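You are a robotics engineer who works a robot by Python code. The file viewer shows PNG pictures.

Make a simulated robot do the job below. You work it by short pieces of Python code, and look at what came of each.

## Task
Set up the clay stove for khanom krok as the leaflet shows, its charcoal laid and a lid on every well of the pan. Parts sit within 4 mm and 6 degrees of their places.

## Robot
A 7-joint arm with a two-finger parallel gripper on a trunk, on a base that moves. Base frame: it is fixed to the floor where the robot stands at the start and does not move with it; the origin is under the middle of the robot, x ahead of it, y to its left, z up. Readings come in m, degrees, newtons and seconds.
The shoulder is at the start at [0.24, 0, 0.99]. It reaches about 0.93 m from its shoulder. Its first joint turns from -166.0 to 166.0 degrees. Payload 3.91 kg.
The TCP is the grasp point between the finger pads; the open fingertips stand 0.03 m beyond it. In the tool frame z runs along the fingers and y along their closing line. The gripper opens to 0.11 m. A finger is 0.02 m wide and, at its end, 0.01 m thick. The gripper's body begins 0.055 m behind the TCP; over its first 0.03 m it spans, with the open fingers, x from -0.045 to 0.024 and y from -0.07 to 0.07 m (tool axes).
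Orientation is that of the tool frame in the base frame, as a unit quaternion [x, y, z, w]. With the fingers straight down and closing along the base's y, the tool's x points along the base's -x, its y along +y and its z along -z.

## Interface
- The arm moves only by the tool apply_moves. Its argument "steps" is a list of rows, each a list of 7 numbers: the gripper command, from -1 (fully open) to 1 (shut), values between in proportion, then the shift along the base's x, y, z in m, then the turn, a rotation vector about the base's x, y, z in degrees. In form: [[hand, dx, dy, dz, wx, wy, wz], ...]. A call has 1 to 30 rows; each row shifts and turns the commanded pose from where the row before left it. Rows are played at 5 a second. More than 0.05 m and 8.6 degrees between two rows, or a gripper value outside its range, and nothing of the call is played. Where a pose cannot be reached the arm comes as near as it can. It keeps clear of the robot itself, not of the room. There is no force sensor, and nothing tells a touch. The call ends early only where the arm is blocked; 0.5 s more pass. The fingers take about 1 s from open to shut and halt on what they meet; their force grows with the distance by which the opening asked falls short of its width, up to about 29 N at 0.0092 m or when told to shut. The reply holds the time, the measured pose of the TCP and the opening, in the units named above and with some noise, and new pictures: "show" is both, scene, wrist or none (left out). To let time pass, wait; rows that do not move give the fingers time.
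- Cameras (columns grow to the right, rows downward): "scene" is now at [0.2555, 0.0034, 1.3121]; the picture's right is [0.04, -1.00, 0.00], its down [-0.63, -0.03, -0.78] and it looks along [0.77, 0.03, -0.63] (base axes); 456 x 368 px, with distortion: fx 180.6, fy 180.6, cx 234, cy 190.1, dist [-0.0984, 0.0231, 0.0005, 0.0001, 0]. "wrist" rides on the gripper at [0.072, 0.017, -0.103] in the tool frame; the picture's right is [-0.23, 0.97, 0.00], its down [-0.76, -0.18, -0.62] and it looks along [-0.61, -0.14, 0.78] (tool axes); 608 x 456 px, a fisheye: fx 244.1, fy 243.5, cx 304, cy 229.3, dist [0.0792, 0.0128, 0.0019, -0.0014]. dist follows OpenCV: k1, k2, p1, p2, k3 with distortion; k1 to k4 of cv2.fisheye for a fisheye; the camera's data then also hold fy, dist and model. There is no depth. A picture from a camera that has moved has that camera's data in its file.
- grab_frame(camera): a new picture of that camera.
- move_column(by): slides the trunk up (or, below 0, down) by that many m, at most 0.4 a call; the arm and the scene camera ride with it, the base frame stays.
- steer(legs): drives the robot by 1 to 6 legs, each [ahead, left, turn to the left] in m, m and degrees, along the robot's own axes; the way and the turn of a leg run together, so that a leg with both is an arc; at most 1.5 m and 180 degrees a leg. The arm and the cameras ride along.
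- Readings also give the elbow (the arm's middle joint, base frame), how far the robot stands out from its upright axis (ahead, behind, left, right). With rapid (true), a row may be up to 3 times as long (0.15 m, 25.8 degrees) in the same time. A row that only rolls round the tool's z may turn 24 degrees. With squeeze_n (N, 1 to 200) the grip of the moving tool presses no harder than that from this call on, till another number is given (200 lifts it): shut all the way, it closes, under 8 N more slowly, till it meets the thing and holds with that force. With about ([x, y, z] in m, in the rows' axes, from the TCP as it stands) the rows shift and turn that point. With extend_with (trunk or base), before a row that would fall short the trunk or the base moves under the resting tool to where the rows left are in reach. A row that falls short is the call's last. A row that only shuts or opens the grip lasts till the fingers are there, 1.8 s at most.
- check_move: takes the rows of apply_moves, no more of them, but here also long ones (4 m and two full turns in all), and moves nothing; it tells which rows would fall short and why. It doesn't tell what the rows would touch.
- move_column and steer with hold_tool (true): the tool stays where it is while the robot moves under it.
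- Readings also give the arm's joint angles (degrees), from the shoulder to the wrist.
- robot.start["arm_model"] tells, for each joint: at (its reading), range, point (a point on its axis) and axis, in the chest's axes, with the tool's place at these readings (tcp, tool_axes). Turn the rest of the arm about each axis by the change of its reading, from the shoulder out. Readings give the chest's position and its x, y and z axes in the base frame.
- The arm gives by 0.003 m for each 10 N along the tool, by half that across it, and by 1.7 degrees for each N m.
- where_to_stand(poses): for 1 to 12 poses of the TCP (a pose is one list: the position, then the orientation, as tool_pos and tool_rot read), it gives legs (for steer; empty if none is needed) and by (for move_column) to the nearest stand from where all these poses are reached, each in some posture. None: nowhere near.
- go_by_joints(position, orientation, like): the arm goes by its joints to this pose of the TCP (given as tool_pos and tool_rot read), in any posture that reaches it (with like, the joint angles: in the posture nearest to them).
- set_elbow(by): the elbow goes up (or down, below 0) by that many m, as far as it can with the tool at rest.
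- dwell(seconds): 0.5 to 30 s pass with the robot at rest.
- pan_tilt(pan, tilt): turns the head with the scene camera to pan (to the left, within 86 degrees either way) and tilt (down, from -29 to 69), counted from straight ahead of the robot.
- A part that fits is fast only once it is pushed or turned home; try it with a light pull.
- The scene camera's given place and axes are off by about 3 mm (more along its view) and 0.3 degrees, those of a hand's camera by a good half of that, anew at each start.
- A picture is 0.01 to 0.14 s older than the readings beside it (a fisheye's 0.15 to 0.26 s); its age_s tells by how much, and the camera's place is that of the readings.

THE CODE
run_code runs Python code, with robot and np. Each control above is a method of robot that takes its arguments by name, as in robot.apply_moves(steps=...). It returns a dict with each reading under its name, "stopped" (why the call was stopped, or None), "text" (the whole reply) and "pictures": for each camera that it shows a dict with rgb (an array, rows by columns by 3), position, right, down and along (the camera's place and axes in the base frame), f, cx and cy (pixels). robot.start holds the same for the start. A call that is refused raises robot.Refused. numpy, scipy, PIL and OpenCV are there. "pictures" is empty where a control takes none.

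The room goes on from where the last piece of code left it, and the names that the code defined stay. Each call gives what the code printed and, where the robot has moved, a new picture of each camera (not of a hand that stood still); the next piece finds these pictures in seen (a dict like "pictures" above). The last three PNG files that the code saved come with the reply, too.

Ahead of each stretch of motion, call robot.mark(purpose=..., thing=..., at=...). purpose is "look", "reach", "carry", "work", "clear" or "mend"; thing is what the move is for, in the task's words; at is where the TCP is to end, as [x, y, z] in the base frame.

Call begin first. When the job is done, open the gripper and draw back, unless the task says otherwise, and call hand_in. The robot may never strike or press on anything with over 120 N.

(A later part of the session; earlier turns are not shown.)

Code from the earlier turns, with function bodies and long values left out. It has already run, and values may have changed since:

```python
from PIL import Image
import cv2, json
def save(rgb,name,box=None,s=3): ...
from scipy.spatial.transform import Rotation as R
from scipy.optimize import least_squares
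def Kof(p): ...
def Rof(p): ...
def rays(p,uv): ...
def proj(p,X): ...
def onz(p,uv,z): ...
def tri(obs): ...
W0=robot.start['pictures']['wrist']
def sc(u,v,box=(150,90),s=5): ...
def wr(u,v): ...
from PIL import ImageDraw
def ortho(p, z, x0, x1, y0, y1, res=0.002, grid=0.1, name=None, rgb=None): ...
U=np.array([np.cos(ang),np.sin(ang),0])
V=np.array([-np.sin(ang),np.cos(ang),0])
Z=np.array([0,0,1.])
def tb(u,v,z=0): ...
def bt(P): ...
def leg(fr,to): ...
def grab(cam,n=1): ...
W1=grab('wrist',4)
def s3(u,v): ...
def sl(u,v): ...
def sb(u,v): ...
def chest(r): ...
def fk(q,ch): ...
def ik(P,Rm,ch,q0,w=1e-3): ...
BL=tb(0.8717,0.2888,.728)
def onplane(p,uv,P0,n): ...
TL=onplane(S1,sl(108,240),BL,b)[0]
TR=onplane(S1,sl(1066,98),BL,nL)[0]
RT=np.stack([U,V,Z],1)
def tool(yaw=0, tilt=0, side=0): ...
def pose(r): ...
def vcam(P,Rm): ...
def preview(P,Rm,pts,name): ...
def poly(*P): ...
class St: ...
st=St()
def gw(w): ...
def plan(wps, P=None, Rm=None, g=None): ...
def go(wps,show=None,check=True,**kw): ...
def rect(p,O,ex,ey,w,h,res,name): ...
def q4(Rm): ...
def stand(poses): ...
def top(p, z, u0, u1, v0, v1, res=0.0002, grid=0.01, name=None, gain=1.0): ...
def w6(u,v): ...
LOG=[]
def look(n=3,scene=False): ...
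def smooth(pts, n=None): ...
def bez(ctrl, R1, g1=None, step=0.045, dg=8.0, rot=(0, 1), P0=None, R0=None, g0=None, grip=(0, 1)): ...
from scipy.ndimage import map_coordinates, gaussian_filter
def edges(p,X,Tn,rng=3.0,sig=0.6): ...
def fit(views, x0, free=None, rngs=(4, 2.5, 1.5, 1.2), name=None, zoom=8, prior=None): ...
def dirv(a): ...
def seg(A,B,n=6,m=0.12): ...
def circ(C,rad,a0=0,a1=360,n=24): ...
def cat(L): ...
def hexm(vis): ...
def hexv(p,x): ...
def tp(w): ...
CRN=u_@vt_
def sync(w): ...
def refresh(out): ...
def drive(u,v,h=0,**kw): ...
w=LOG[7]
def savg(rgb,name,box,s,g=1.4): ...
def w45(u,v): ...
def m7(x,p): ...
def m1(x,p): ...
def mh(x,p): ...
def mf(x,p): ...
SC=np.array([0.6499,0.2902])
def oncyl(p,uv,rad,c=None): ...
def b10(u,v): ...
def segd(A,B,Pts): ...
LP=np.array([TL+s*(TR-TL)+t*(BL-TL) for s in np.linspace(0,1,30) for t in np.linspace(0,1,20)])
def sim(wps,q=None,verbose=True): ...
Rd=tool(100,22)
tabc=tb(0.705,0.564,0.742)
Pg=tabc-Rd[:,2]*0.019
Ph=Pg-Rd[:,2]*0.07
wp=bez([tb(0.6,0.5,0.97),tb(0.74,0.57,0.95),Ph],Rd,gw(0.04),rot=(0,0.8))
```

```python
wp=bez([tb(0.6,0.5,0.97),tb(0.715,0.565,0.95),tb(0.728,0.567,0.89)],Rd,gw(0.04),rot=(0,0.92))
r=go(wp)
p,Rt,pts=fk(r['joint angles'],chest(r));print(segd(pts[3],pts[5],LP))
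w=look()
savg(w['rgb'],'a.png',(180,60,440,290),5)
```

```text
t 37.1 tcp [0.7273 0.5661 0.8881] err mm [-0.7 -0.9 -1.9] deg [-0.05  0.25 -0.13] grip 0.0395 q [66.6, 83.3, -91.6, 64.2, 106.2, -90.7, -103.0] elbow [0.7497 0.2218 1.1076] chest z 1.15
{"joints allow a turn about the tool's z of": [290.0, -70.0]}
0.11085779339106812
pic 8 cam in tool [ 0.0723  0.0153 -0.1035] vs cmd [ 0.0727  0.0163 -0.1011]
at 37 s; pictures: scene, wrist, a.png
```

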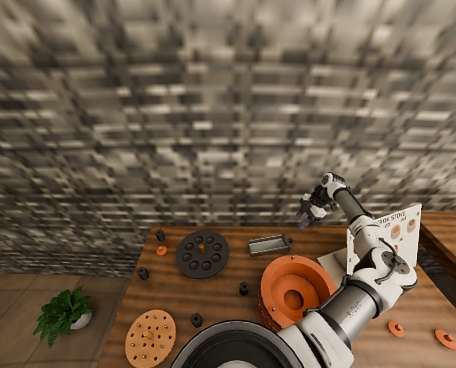

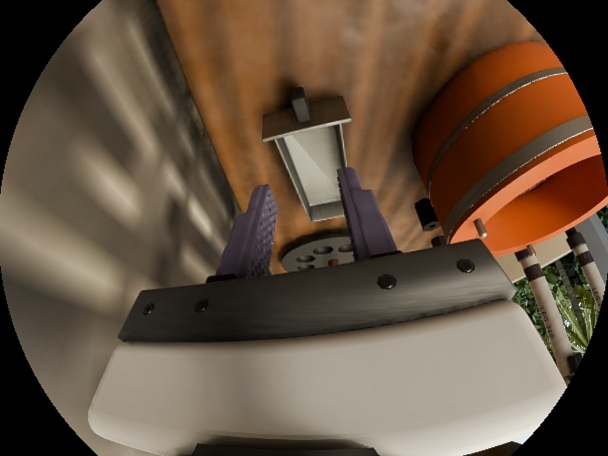

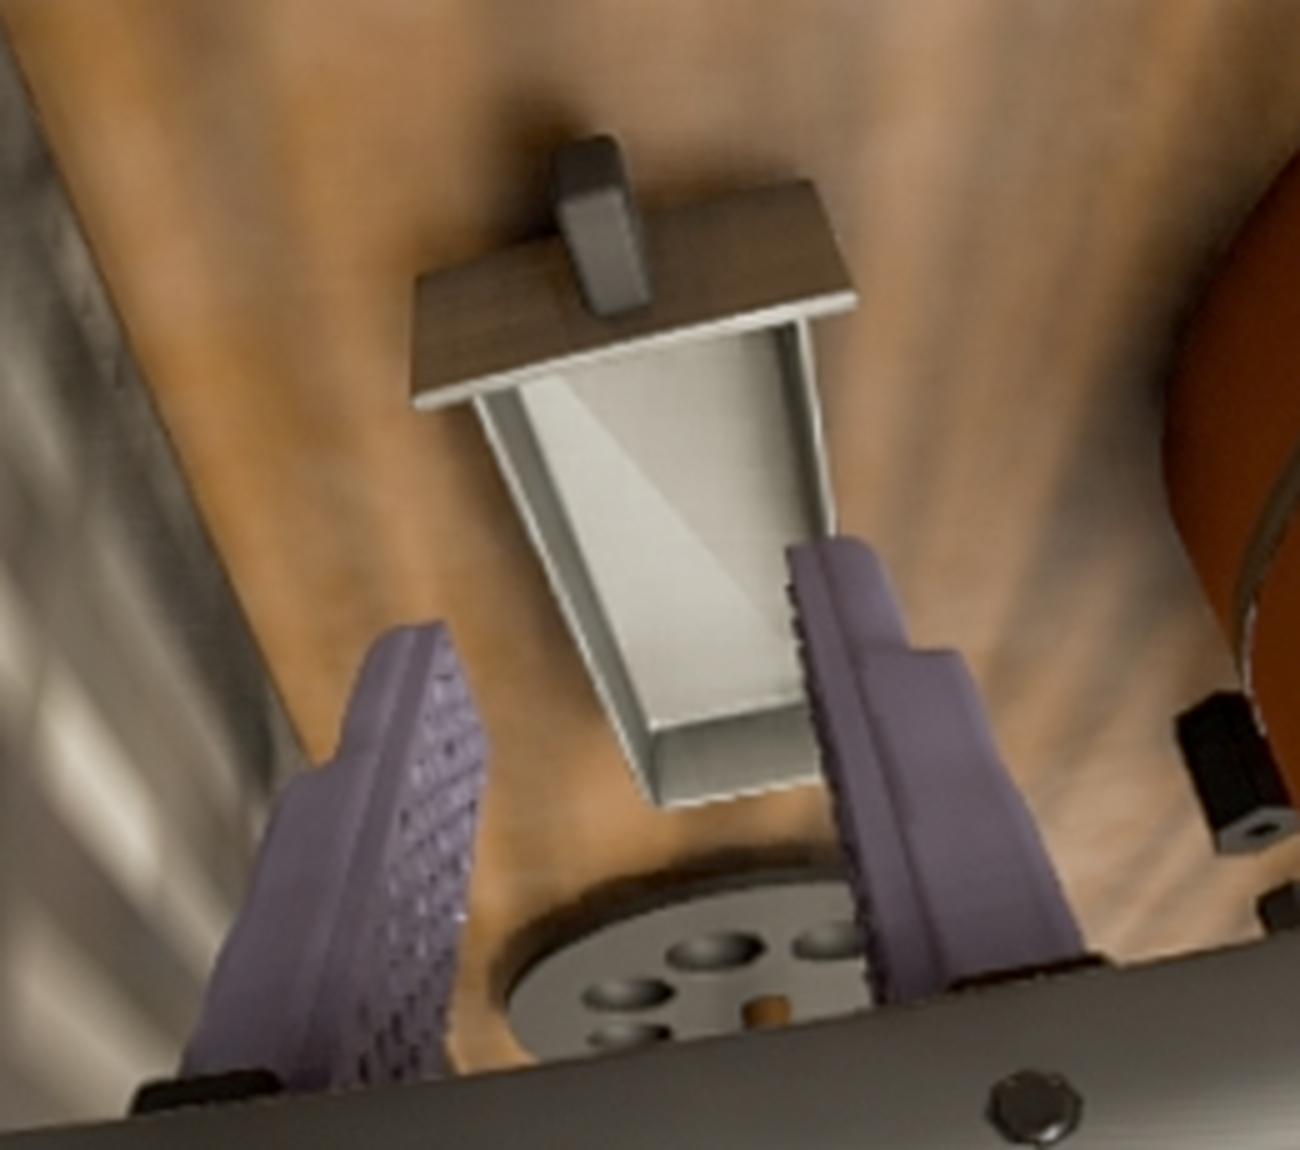

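```python
def a8(u,v): return sc(u,v,(180,60),5)
def a7(u,v): return sc(u,v,(145,195),9)
for n,a,c in [('plate top near',a8(857,297),a7(143,300)),('plate top far',a8(415,403),a7(315,625)),('tab top end near',a8(628,184),a7(123,424)),('tab top end far',a8(562,201),a7(138,464)),('rear top far',a8(660,806),a7(1168,556)),('rear floor far',a8(653,726),a7(1150,434)),('pinB',np.array([483.,233.]),w45(522,965))]:
    X,e=tri([(LOG[8],a),(LOG[7],c)]);print(n,bt(X),e)
print('plate bottom',bt(onz(LOG[8],[a8(417,277),a8(811,180)],0.7235)))
def dpt(x,a,c,z):
    # drawer frame: a along its axis toward the tab, from the plate's outer face; c across; z above the table
    return tb(x[0],x[1],x[3]+z)+a*dirv(x[2])+c*dirv(x[2]+90)
def md8(x,p):
    _,_,_,_,hw,hp,wt,ht,L,tl,tw,tz1,tz0=x;D=lambda a,c,z:dpt(x,a,c,z)
    return cat([seg(D(0,-hw,0),D(0,-.012,0)),seg(D(0,hw,0),D(0,.014,0)),seg(D(0,hw,0),D(0,hw,hp)),seg(D(0,-hw,0),D(0,-hw,hp)),seg(D(0,-hw,hp),D(0,hw,hp),10),
      seg(D(-.02,wt,ht),D(-L,wt,ht),14),seg(D(-.02,-wt,ht),D(-.07,-wt,ht),6),seg(D(-L,wt,ht),D(-L,-.02,ht)),
      seg(D(0,tw,tz1),D(tl,tw,tz1)),seg(D(0,-tw,tz1),D(tl,-tw,tz1)),seg(D(tl,-tw,tz1),D(tl,tw,tz1),4,.25),seg(D(tl,-tw,tz0),D(tl,tw,tz0),4,.25),seg(D(0,-tw,tz1),D(0,tw,tz1),4,.25)])
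def md7(x,p):
    _,_,_,_,hw,hp,wt,ht,L,tl,tw,tz1,tz0=x;D=lambda a,c,z:dpt(x,a,c,z)
    return cat([seg(D(0,-hw,hp),D(0,-.012,hp)),seg(D(0,hw,hp),D(0,.014,hp)),seg(D(0,-hw,hp),D(0,-hw,.012),4),seg(D(-.02,wt,ht),D(-.07,wt,ht)),seg(D(-.158,wt,ht),D(-L,wt,ht),4),seg(D(-.02,-wt,0),D(-.09,-wt,0)),seg(D(-.02,-wt,ht),D(-.09,-wt,ht)),seg(D(-L,-wt,0),D(-L,wt,0)),
      seg(D(.012,tw,tz1),D(tl,tw,tz1),4),seg(D(.012,-tw,tz1),D(tl,-tw,tz1),4),seg(D(tl,-tw,tz1),D(tl,tw,tz1),3,.25),seg(D(tl,-tw,tz1),D(tl,-tw,tz0+.006),3)])
```

```text
plate top near [0.6954 0.5149 0.7625] [array([-1. ,  0.9]), array([-0.5, -0.6])]
plate top far [0.6785 0.6007 0.7608] [array([-0.1,  0.1]), array([-0. , -0.1])]
tab top end near [0.7161 0.557  0.7518] [array([-1.4,  1.4]), array([-0.6, -0.8])]
tab top end far [0.7148 0.5684 0.7523] [array([-0.6,  0.6]), array([-0.2, -0.3])]
rear top far [0.5039 0.5558 0.7549] [array([-0.8,  1.2]), array([-0.4, -1.3])]
rear floor far [0.5096 0.5539 0.7259] [array([-0.1,  0.2]), array([-0.1, -0.2])]
pinB [0.6532 0.4029 0.8757] [array([-1.2,  0.5]), array([-0.9, -0.8])]
plate bottom [[0.6837 0.6002 0.7235]
 [0.6995 0.5156 0.7235]]
at 37 s; pictures: none, as the robot has not moved
```

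```python
x0=[0.690,0.558,10.5,0.7235,0.044,0.038,0.035,0.031,0.183,0.027,0.006,0.029,0.009]
DR,e,n=fit([(LOG[8],md8),(LOG[7],md7)],x0,free=[0,1,2,4,5,6,7,8,9,10,11,12],name='a.png',rngs=(2.5,2,1.5,1.2));print(DR,e,n)
DR8,e,n=fit([(LOG[8],md8)],DR,free=[0,1,2,4,5,6,8,9,10],rngs=(1.5,1.2));print(DR8,e,n)
# wall foot from the start pictures
print('wall foot',bt(onz(W0,[wr(928,152),wr(950,70),wr(968,5)],0)),'table back',bt(onz(LOG[8],[(158,2),(200,112),(240,205)],0.7235)))
```

```text
[ 0.6896  0.5581 10.269   0.7235  0.0442  0.0388  0.0333  0.0328  0.1797  0.0265  0.0057  0.0283  0.0059] 0.19 113
[ 0.69    0.5581 10.1518  0.7235  0.0441  0.0393  0.0332  0.0328  0.1821  0.0262  0.0057  0.0283  0.0059] 0.12 71
wall foot [[-0.0743  0.7155  0.    ]
 [-0.2611  0.7031  0.    ]
 [-0.4086  0.6997  0.    ]] table back [[0.8128 0.6666 0.7235]
 [0.6997 0.6662 0.7235]
 [0.526  0.6659 0.7235]]
at 37 s; pictures: a.png
```

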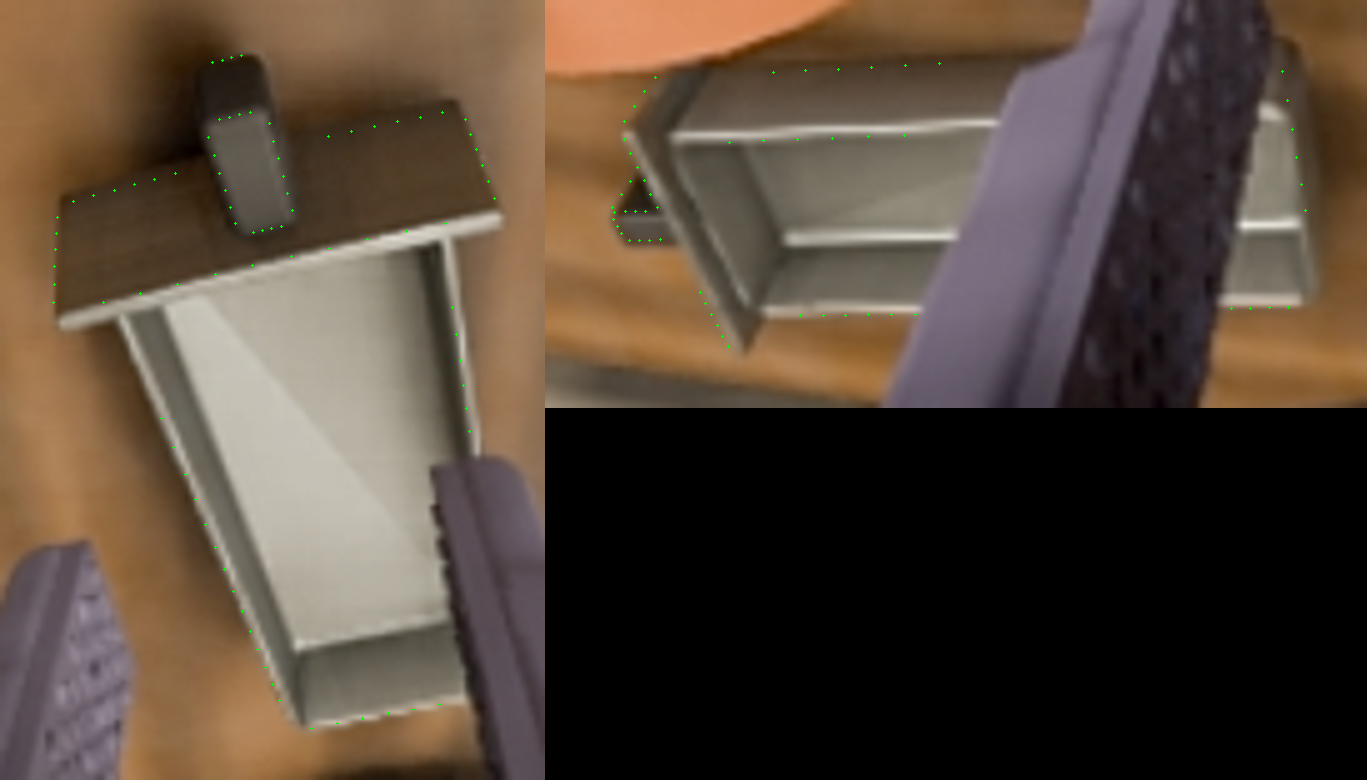

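```python
DR[[0,1,2]]=[0.6899,0.5581,10.2]
robot.mark(purpose="reach",thing="the ash drawer's tab",at=list(dpt(DR,0.0261,0,0.0362)))
refresh(robot.set_elbow(by=0.11))
Rd=tool(100.2,27);Pg=dpt(DR,0.0262,0,0.0362)
wp=bez([dpt(DR,0.04,0,0.10),Pg+np.array(-Rd[:,2])*0.03],Rd,gw(0.036))
sim(wp+[(Pg,Rd)])
```

```text
t 38.5 None base [ 0.4352 -0.189 ] -0.6 tcp [0.7283 0.5673 0.8889] q [59.5, 103.2, -127.2, 64.1, 142.9, -72.9, -115.7] elbow [0.7284 0.2572 1.2171] chest z 1.1531 {}
[0.7287 0.5663 0.8548] [  59.   99. -128.   61.  143.  -73. -118.] err 0.000 elbow [0.7299 0.2601 1.1895] leaflet: fore 0.120 wrist 0.150
[0.729  0.5655 0.8206] [  58.   95. -128.   57.  143.  -73. -120.] err 0.000 elbow [0.7274 0.2665 1.1614] leaflet: fore 0.093 wrist 0.147
[0.7291 0.5652 0.7864] [  56.   90. -129.   51.  143.  -74. -123.] err 0.000 elbow [0.7211 0.274  1.1311] leaflet: fore 0.070 wrist 0.146
[0.7157 0.5627 0.7597] [  56.   88. -130.   52.  142.  -71. -122.] err 0.000 elbow [0.7184 0.2757 1.1178] leaflet: fore 0.066 wrist 0.154
at 39 s; pictures: scene, wrist
```

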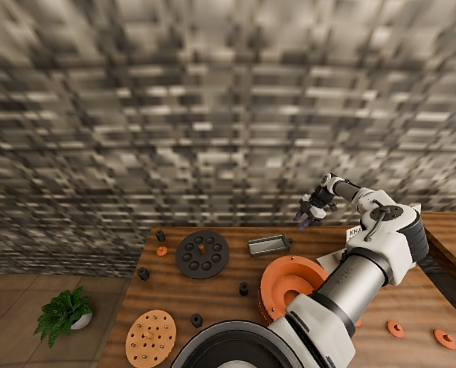

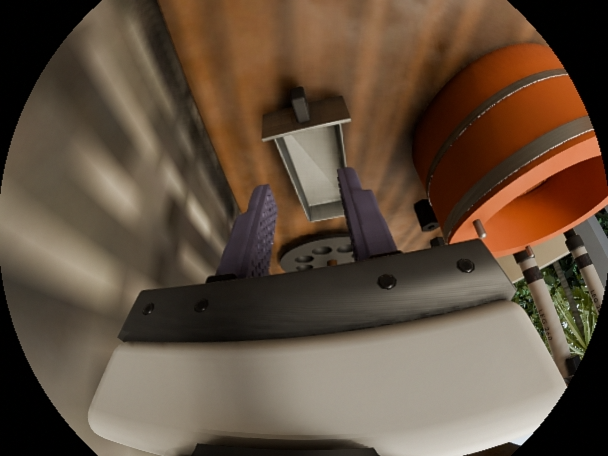

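```python
ch=chest(st.r)
def ikq3(P,Rm,q0,q3):
    def f(q):
        p,Rt,_=fk(q,ch);return np.r_[(p-P)*100,R.from_matrix(Rt@Rm.T).as_rotvec()*20,(q[2]-q3)*.1]
    return least_squares(f,q0).x
for tilt in (24,27):
    Rr=tool(100.2,tilt)
    for q3 in (-110,-120,-130,-138,-145):
        q=ikq3(Pg,Rr,[56,88,-130,52,142,-71,-122.],q3);p,Rt,pts=fk(q,ch)
        print(tilt,np.round(q),'line %.3f tube %.3f'%(segd(pts[3],pts[5],LP),segd(pts[4],pts[5],LP)),bt(pts[3]),bt(pts[4]),bt(pts[5]))
```

```text
24 [  61.   80. -110.   55.  117.  -76. -113.] line 0.059 tube 0.046 [0.7315 0.2477 1.0799] [0.7766 0.3514 1.0386] [0.7977 0.5775 0.947 ]
24 [  59.   85. -120.   55.  128.  -72. -116.] line 0.064 tube 0.054 [0.7286 0.2594 1.1046] [0.7742 0.3612 1.0593] [0.7977 0.5775 0.947 ]
24 [  56.   89. -130.   55.  140.  -68. -120.] line 0.072 tube 0.065 [0.7213 0.2732 1.1269] [0.7681 0.3728 1.0779] [0.7977 0.5775 0.947 ]
24 [  53.   92. -138.   55.  149.  -65. -124.] line 0.079 tube 0.074 [0.7126 0.2852 1.1422] [0.7608 0.3828 1.0907] [0.7977 0.5775 0.947 ]
24 [  50.   95. -145.   55.  157.  -64. -127.] line 0.085 tube 0.082 [0.7033 0.2961 1.1536] [0.753  0.3919 1.1003] [0.7977 0.5775 0.947 ]
27 [  60.   80. -110.   52.  120.  -78. -116.] line 0.056 tube 0.042 [0.7271 0.2527 1.0758] [0.7766 0.3545 1.0346] [0.8073 0.5792 0.9424]
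27 [  58.   84. -120.   52.  131.  -74. -119.] line 0.060 tube 0.049 [0.7245 0.2635 1.0983] [0.7744 0.3637 1.0538] [0.8073 0.5792 0.9424]
27 [  55.   88. -130.   52.  143.  -71. -123.] line 0.067 tube 0.059 [0.718  0.2763 1.1187] [0.7688 0.3746 1.0712] [0.8073 0.5792 0.9424]
27 [  53.   91. -138.   52.  152.  -69. -126.] line 0.073 tube 0.068 [0.7102 0.2874 1.1328] [0.7622 0.3841 1.0832] [0.8073 0.5792 0.9424]
27 [  50.   93. -145.   52.  160.  -67. -129.] line 0.079 tube 0.076 [0.7018 0.2976 1.1433] [0.755  0.3927 1.0921] [0.8073 0.5792 0.9424]
at 39 s; pictures: none, as the robot has not moved
```

```python
q=ikq3(st.P,st.R,st.r['joint angles'],-141);p,Rt,pts=fk(q,ch);q_now=fk(st.r['joint angles'],ch)[2]
dz=pts[3][2]-q_now[3][2];print(q,dz)
refresh(robot.set_elbow(by=float(dz)))
Rd=tool(100.2,26);Pg=dpt(DR,0.0257,0,0.0362)
r=go(bez([dpt(DR,0.04,0,0.11),Pg-Rd[:,2]*0.038],Rd,gw(0.036)))
p,Rt,pts=fk(r['joint angles'],chest(r));print('tube',segd(pts[4],pts[5],LP))
w=look();sync(w);s=grab('scene',3)
savg(w['rgb'],'a.png',(200,100,420,290),5)
save(s['rgb'],'b.png',(280,150,440,310),6)
```

```text
[  53.9542  108.936  -141.       63.9546  157.4715  -69.2476 -122.7967] 0.029468407946861896
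t 39.3 None base [ 0.4351 -0.189 ] -0.6 tcp [0.7267 0.5684 0.8888] q [54.5, 108.0, -139.5, 63.9, 155.7, -69.4, -121.9] elbow [0.7111 0.271  1.24  ] chest z 1.1552 {}
t 40.6 tcp [0.7305 0.5641 0.7939] err mm [-1.  -1.5  0. ] deg [0.24 0.22 0.1 ] grip 0.0377 q [57.1, 89.7, -126.2, 52.0, 139.2, -73.8, -121.6] elbow [0.7264 0.2683 1.1359] chest z 1.1578
{"joints allow a turn about the tool's z of": [300.0, -50.0]}
tube 0.06939759881368095
pic 9 cam in tool [ 0.0739  0.0144 -0.1054] vs cmd [ 0.0731  0.0158 -0.1046]
sync mm [1.3 1.3 1.2] deg [0.1  0.14 0.16]
at 41 s; pictures: scene, wrist, a.png, b.png
```

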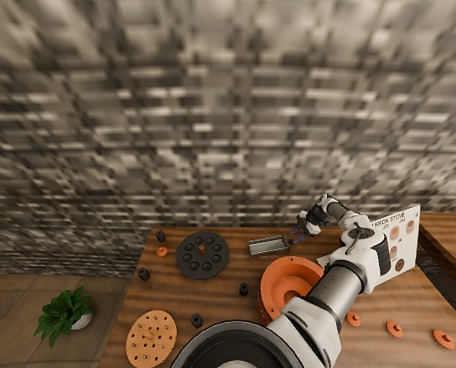

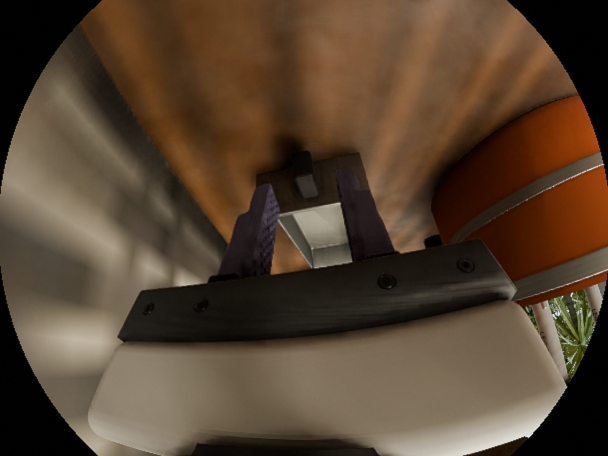

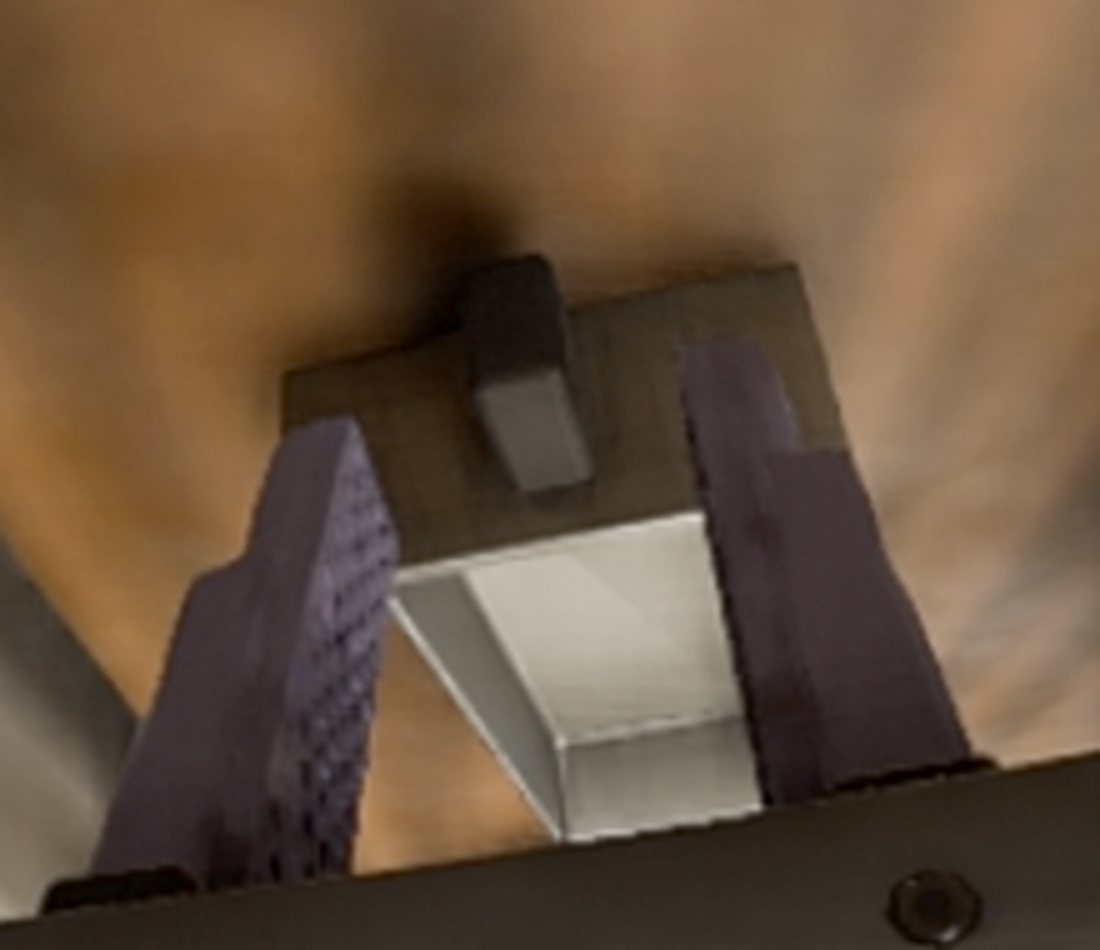

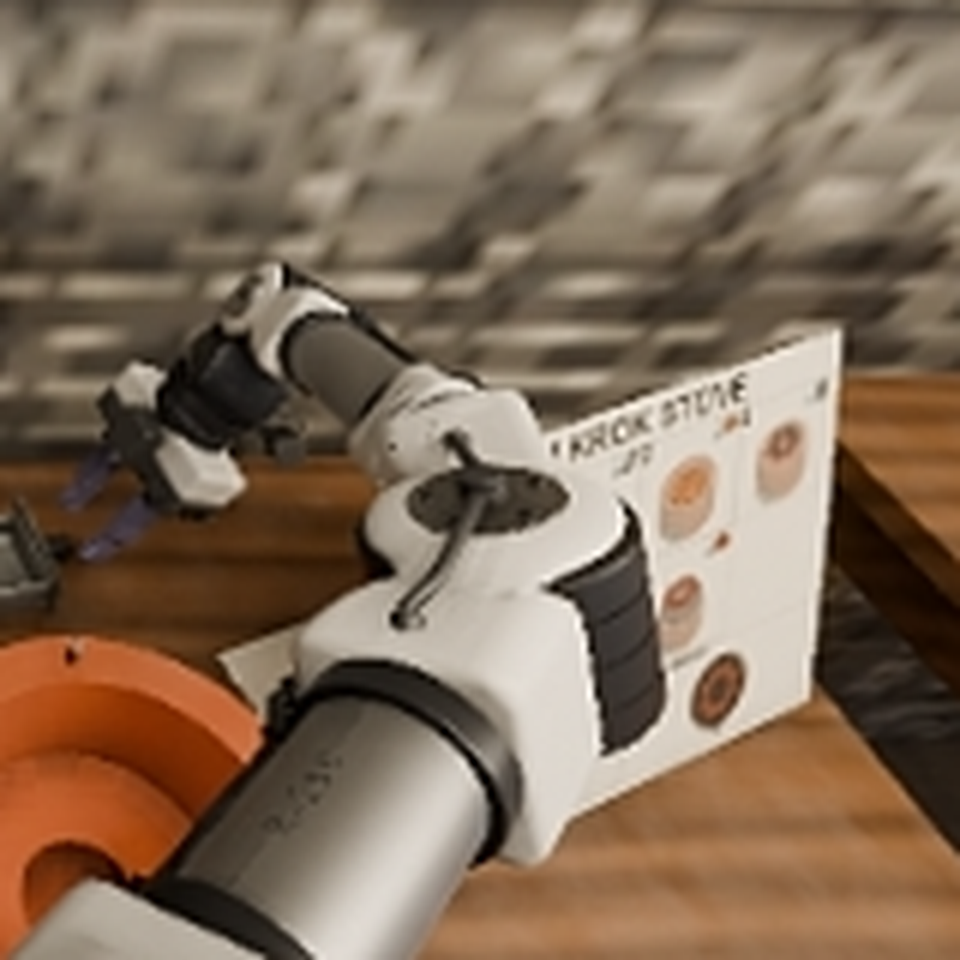

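```python
def md9(x,p):
    _,_,_,_,hw,hp,wt,ht,L,tl,tw,tz1,tz0=x;D=lambda a,c,z:dpt(x,a,c,z)
    return cat([seg(D(0,-hw,0),D(0,-.012,0)),seg(D(0,hw,0),D(0,.018,0)),seg(D(0,hw,0),D(0,hw,.01),3),seg(D(0,-hw,0),D(0,-hw,.025)),seg(D(0,-.018,hp),D(0,.02,hp),8),
      seg(D(-.03,wt,ht),D(-L+.02,wt,ht),10),
      seg(D(0,tw,tz1),D(tl,tw,tz1)),seg(D(0,-tw,tz1),D(tl,-tw,tz1)),seg(D(tl,-tw,tz1),D(tl,tw,tz1),4,.25),seg(D(tl,-tw,tz0),D(tl,tw,tz0),4,.25),seg(D(0,-tw,tz1),D(0,tw,tz1),4,.25)])
D9,e,n=fit([(LOG[9],md9)],DR,free=[0,1,2,3],name='a.png',rngs=(3,2,1.5,1.2));print(D9,e,n)
D9b,e,n=fit([(LOG[9],md9),(LOG[8],md8)],DR,name='b.png',rngs=(3,2,1.5,1.2));print(D9b,e,n)
```

```text
[ 0.6904  0.559  11.0082  0.7254  0.0442  0.0388  0.0333  0.0328  0.1797  0.0265  0.0057  0.0283  0.0059] 0.1 36
[ 0.6917  0.5584 10.3597  0.7218  0.0434  0.0432  0.0328  0.0375  0.1789  0.0261  0.0057  0.0327  0.0116] 0.19 121
at 41 s; pictures: a.png, b.png
```

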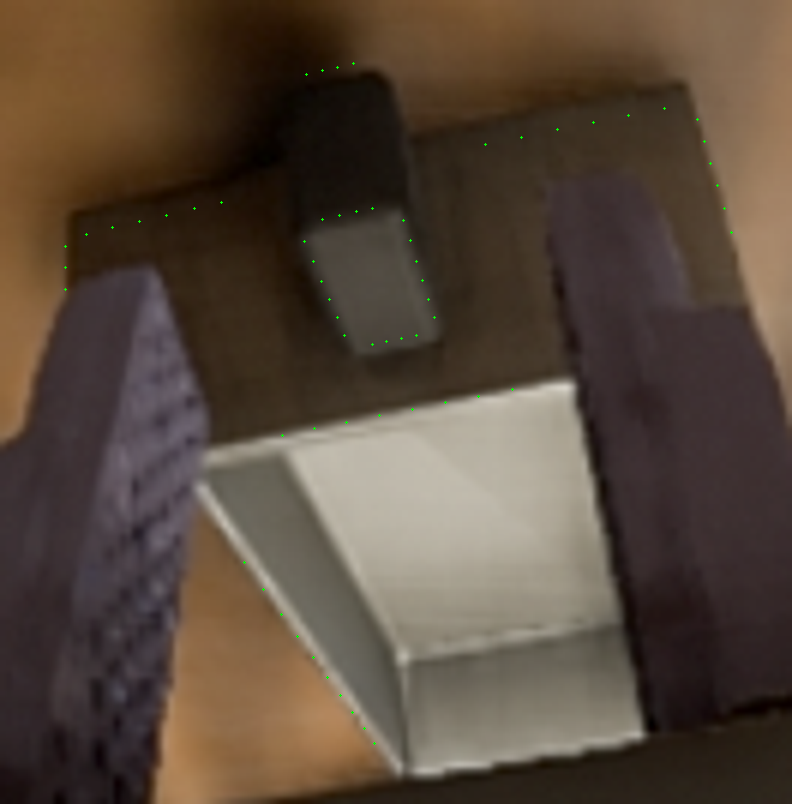

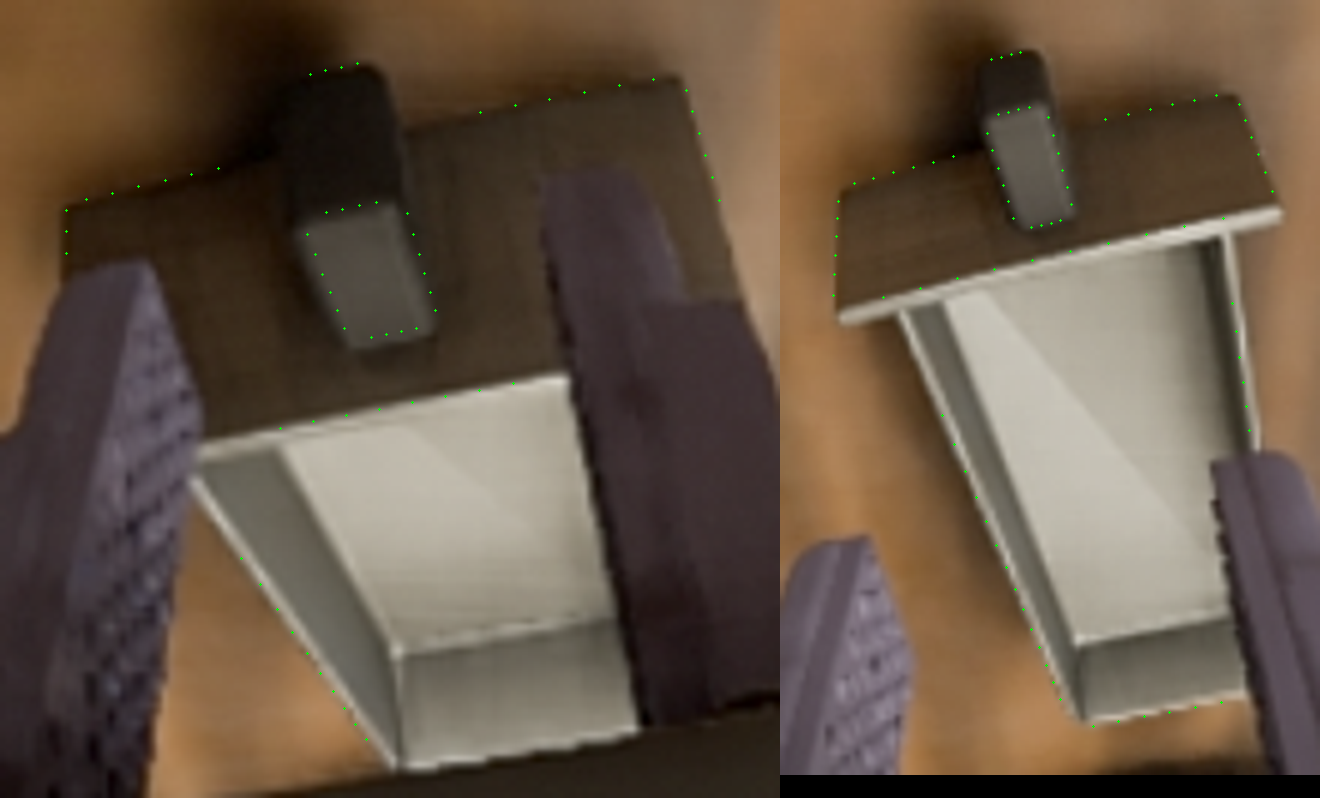

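```python
def corr(w,m,bo=(0,0,0)):
    # picture with its mount corrected by m (tool axes: shift, turn in degrees) and its stand by bo
    P,Rm=tp(w);c=dict(w)
    M=Rm@R.from_rotvec(np.radians(m[3:])).as_matrix()@CRN;pos=w['position']+Rm@np.array(m[:3])
    if any(bo):
        Rz=R.from_rotvec([0,0,np.radians(bo[2])]).as_matrix();o=tb(*SC);pos=o+Rz@(pos-o)+bo[0]*U+bo[1]*V;M=Rz@M
    c.update(position=pos,right=M[:,0],down=M[:,1],along=M[:,2]);return c
for w in LOG:
    if 'lin' not in w: w['lin']=gaussian_filter(w['rgb'].astype(float),(.6,.6,0))
def sil(p,C,rad,z0,z1,side,n=6):
    d=bt(p['position'])[:2]-C;a=np.degrees(np.arctan2(d[1],d[0]))+side*np.degrees(np.arccos(rad/np.linalg.norm(d)))
    return seg(tb(*C,z0)+rad*dirv(a),tb(*C,z1)+rad*dirv(a),n)
names=dict(m=np.zeros(6),bo=np.zeros(3),s=np.array([0.6499,0.2902,0.862,0.1272,0.0971,0.127]),zt=np.array([0.7235]),d=np.array([0.691,0.5584,10.3,0,0.0438,0.042,0.0333,0.035,0.181,0.0262,0.0057,0.031,0.009]),ca=np.array([0.7,0.0508,0.774,19,0.0186]),cb=np.array([0.743,0.057,19]),cc=np.array([0.476,0.345,0]),e=np.array([0.666,0,-0.004,0]))
def unpack(x):
    o={};i=0
    for k,v in names.items(): o[k]=x[i:i+len(v)];i+=len(v)
    return o
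def dd(o): x=o['d'].copy();x[3]=o['zt'][0];return x
def sb_(o,a0,a1,n): return circ(tb(*o['s'][:2],o['zt'][0]),o['s'][5],a0,a1,n)
def ro_(o,a0,a1,n,k=3): return circ(tb(*o['s'][:3]),o['s'][k],a0,a1,n)
def eb(o,u0,u1,k=0): return seg(tb(u0,o['e'][k]+o['e'][k+1]*(u0-.65),o['zt'][0]),tb(u1,o['e'][k]+o['e'][k+1]*(u1-.65),o['zt'][0]),14,0)
ha={i:hexv(LOG[i],[0.7,0.0508,0.774,19,0.0186,0.724])[1] for i in (1,4,5)}
def hA(o,i,p): return ha[i](np.r_[o['ca'],o['zt']],p)
hb=hexv(LOG[6],[0.743,0.057,0.774,19,0.0186,0.724])[1]
MV=[(1,0,lambda o,p:cat([m1(o['s'],p),hA(o,1,p)])),
    (4,0,lambda o,p:cat([hA(o,4,p),sb_(o,255,310,14)])),
    (6,0,lambda o,p:hb(np.r_[o['cb'][:2],o['ca'][2],o['cb'][2],o['ca'][4],o['zt']],p)),
    (7,1,lambda o,p:cat([m7(o['s'],p),md7(dd(o),p),eb(o,0.68,1.0)])),
    (8,1,lambda o,p:cat([md8(dd(o),p),eb(o,0.55,0.82),sb_(o,5,110,20),ro_(o,150,200,8),ro_(o,30,100,10,4)])),
    (9,1,lambda o,p:cat([md9(dd(o),p),sb_(o,0,105,20),eb(o,0.68,0.8)]))]
def bundle(MV,x,prior,fixed=(),rngs=(3,2,1.5,1.2)):
    xp=np.concatenate(list(names.values()));wt=np.concatenate([prior.get(k,np.zeros(len(v)))*np.ones(len(v)) for k,v in names.items()])
    for rg in rngs:
        o=unpack(x);cs=[corr(LOG[i],o['m'],o['bo']*s) for i,s,m in MV];E=[edges(c,*m(o,c),rg) for c,(i,s,m) in zip(cs,MV)]
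        def f(y):
            o=unpack(y);res=[]
            for (i,s,m),e in zip(MV,E):
                c=corr(LOG[i],o['m'],o['bo']*s);res.append((((proj(c,m(o,c)[0])-e[0])*e[1]).sum(1))[e[2]])
            return np.concatenate(res+[(y-xp)*wt])
        s_=least_squares(f,x,loss='soft_l1',f_scale=0.3,x_scale='jac',max_nfev=25);x=s_.x
    o=unpack(x);print(np.median(np.abs(s_.fun)),len(s_.fun))
    for k,v in o.items():print(k,v)
    return x
prior=dict(m=np.array([1/.002]*3+[1/.2]*3)*.6,bo=np.array([1/.002,1/.002,1/.2])*.6,d=np.array([0,0,0,1]+[0]*9),cc=1,e=np.array([0,0,1,1]))
XB=bundle(MV,np.concatenate(list(names.values())),prior)
def overlay(MV,x,idx,name):
    o=unpack(x);i,s,m=MV[idx];c=corr(LOG[i],o['m'],o['bo']*s);a=proj(c,m(o,c)[0])
    I=Image.fromarray((255*(c['rgb']/255.)**.7).astype(np.uint8)).crop((0,0,608,290)).resize((608*3,870),Image.BICUBIC);d=ImageDraw.Draw(I)
    for q in (a+.5)*3: d.ellipse([q[0]-1,q[1]-1,q[0]+1,q[1]+1],fill=(0,255,0))
    I.save(name)
overlay(MV,XB,3,'a.png');overlay(MV,XB,4,'b.png');overlay(MV,XB,5,'c.png')
```

```text
0.16689315841196856 576
m [ 0.0011 -0.0002  0.0017  0.2706 -0.3973 -0.0814]
bo [-0.0007  0.0018  0.0002]
s [0.6522 0.2922 0.8601 0.1293 0.0988 0.1266]
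zt [0.7202]
d [ 0.6894  0.5613 10.6459  0.      0.0438  0.0433  0.0333  0.0379  0.1785  0.0268  0.0056  0.0342  0.0122]
ca [ 0.7009  0.0521  0.7705 19.4081  0.0191]
cb [ 0.7436  0.059  18.9937]
cc [0.476 0.345 0.   ]
e [ 0.6715  0.0043 -0.004   0.    ]
at 41 s; pictures: a.png, b.png, c.png
```

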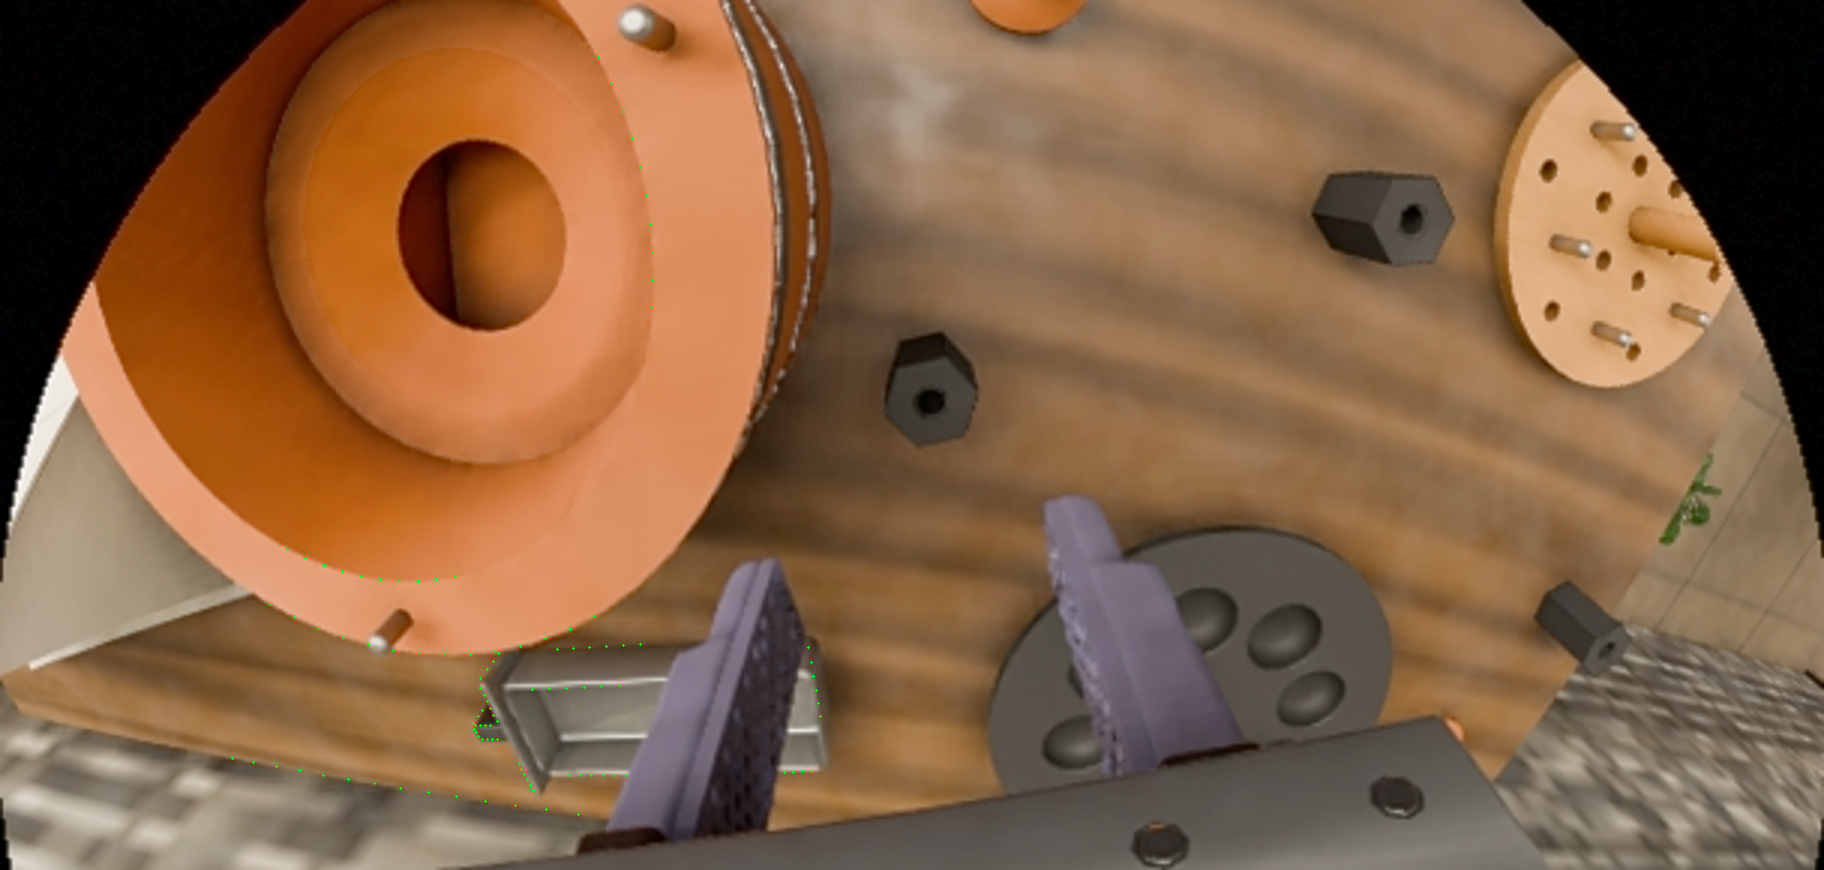

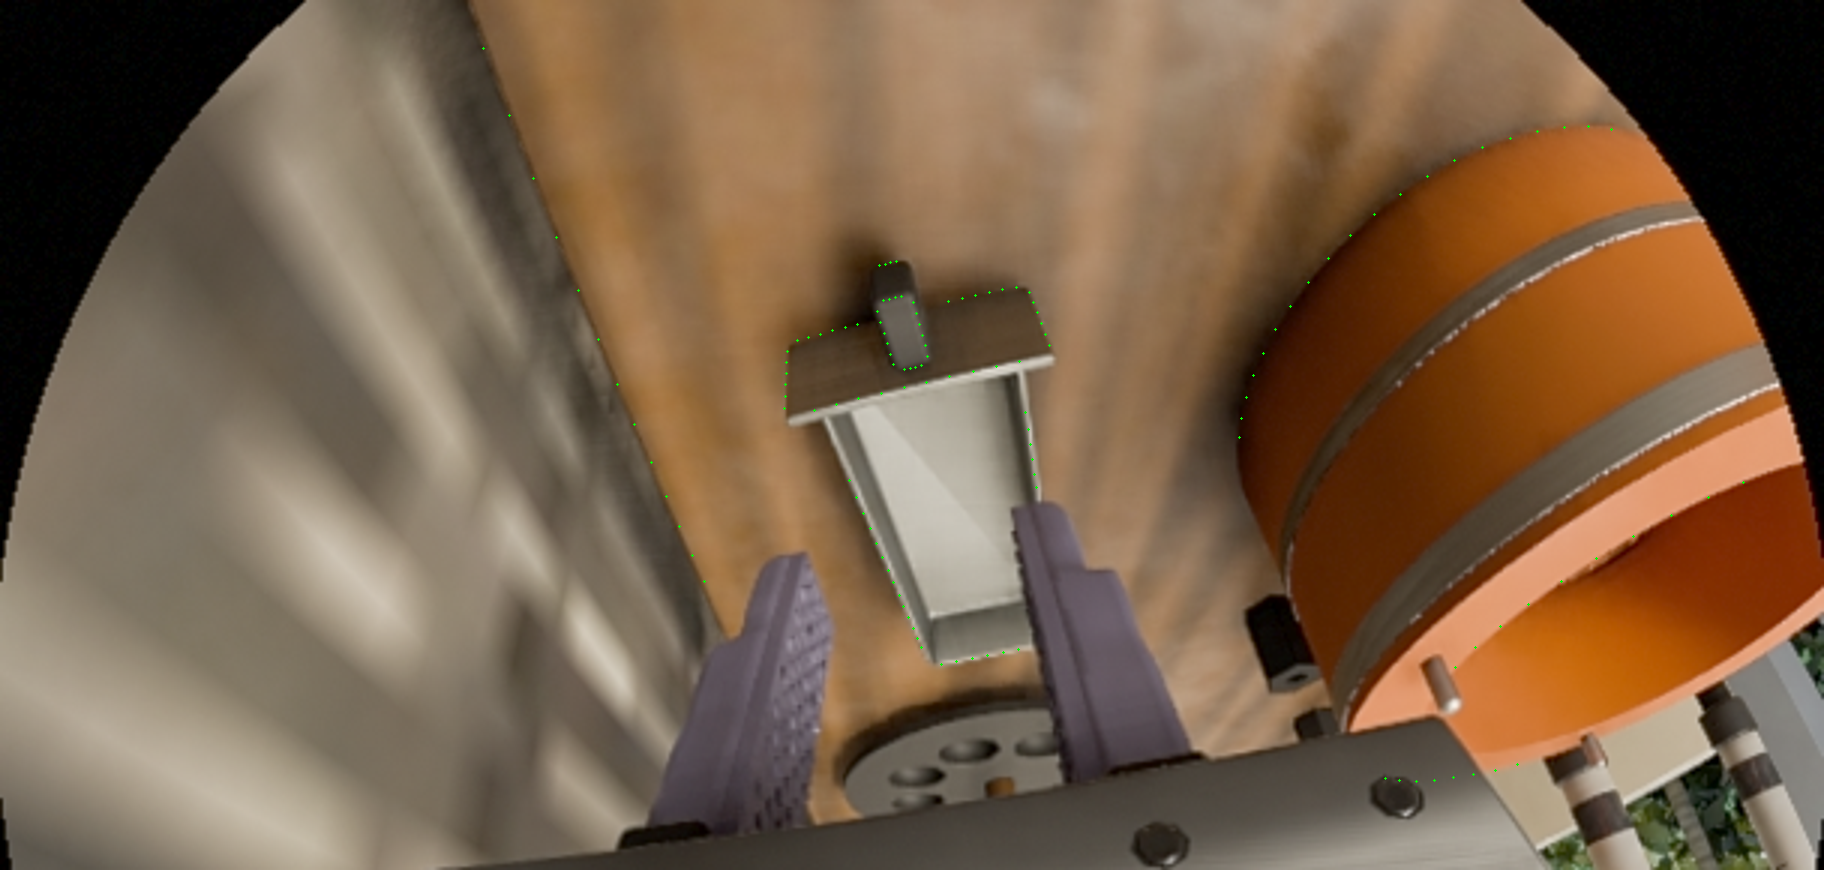

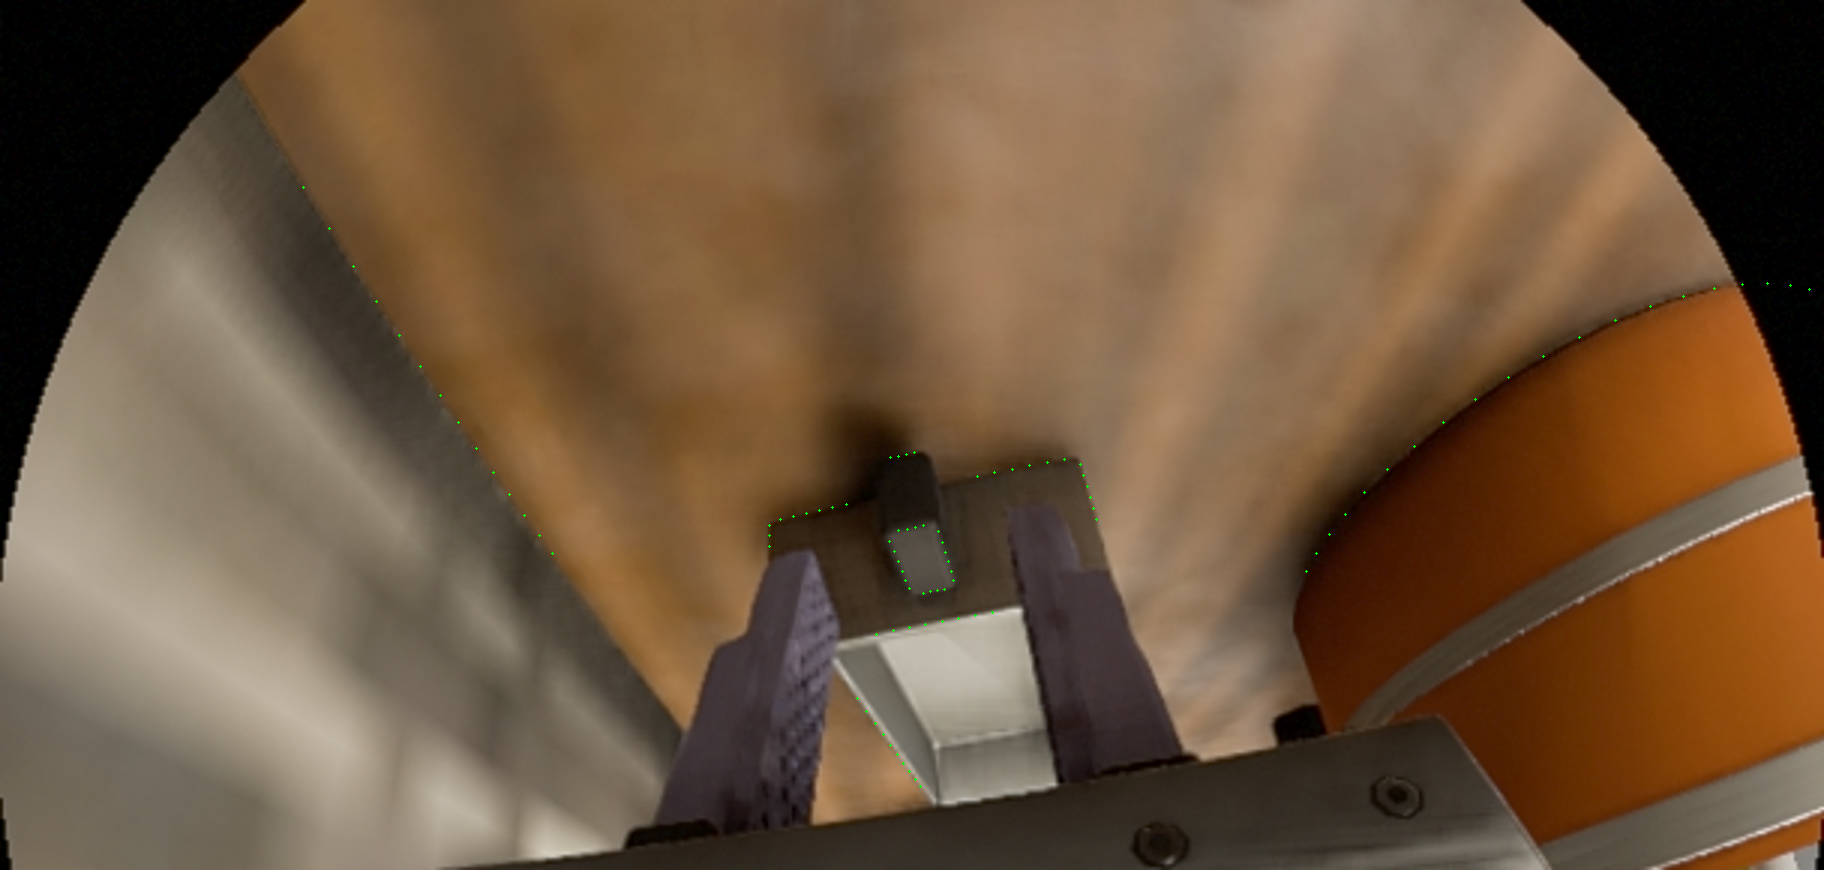

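```python
o=unpack(XB);DX=dd(o)
def rect2(p,O,ex,ey,w,h,res,grid=0.01,gain=1.4):
    X,Y=np.meshgrid(np.arange(0,w,res),np.arange(0,h,res));P=O+X.reshape(-1,1)*ex+Y.reshape(-1,1)*ey
    uv=proj(p,P).astype(np.float32);im=cv2.remap(p['rgb'],uv[:,0].reshape(X.shape),uv[:,1].reshape(X.shape),cv2.INTER_CUBIC)
    I=Image.fromarray((255*(im/255.)**(1/gain)).astype(np.uint8));d=ImageDraw.Draw(I)
    for x in np.arange(0,w,grid):
        for y in np.arange(0,h,grid):
            d.line([(x/res-2,y/res),(x/res+2,y/res)],fill=(0,255,255));d.line([(x/res,y/res-2),(x/res,y/res+2)],fill=(0,255,255))
    return I
def stack(ims,name,horiz=False):
    if horiz:
        I=Image.new('RGB',(sum(i.width for i in ims),max(i.height for i in ims)));y=0
        for i in ims:I.paste(i,(y,0));y+=i.width
    else:
        I=Image.new('RGB',(max(i.width for i in ims),sum(i.height for i in ims)));y=0
        for i in ims:I.paste(i,(0,y));y+=i.height
    I.save(name)
c7=corr(LOG[7],o['m'],o['bo']);c2=corr(LOG[2],o['m']);c8=corr(LOG[8],o['m'],o['bo']);c9=corr(LOG[9],o['m'],o['bo'])
ex=dirv(DX[2])
# rows: z from 0.06 down to -0.01
stack([rect2(c,dpt(DX,-0.2,-0.0345,0.06),ex,-Z,0.24,0.07,0.0002) for c in (c7,c2)],'a.png')
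ec=dirv(DX[2]+90)
stack([rect2(c,dpt(DX,-0.178,-0.05,0.06),ec,-Z,0.1,0.07,0.0002) for c in (c8,c9)],'b.png',True)
c4=corr(LOG[4],o['m']);c1=corr(LOG[1],o['m'])
for c,pts in ((c4,[b10(*q) for q in [(300,131),(480,117),(700,138),(900,192),(500,159),(700,180),(312,178),(905,233),(304,410),(500,398),(700,408),(938,390)]]),(c1,[w6(*q) for q in [(366,192),(558,166),(445,245),(470,150)]])):
    print(oncyl(c,pts,0.127,o['s'][:2]))
```

```text
[[0.6906 0.1711 0.7217]
 [0.6688 0.1663 0.7215]
 [0.6412 0.1656 0.7221]
 [0.6137 0.1711 0.7223]
 [0.6667 0.166  0.7294]
 [0.6421 0.1656 0.7302]
 [0.689  0.1706 0.7309]
 [0.6146 0.1709 0.7304]
 [0.6893 0.1707 0.7693]
 [0.6684 0.1662 0.7692]
 [0.6463 0.1653 0.7691]
 [0.6153 0.1706 0.7579]]
[[0.6857 0.1697 0.7275]
 [0.6021 0.1755 0.7183]
 [0.6868 0.17   0.7672]
 [0.6394 0.1658 0.7177]]
at 41 s; pictures: a.png, b.png
```

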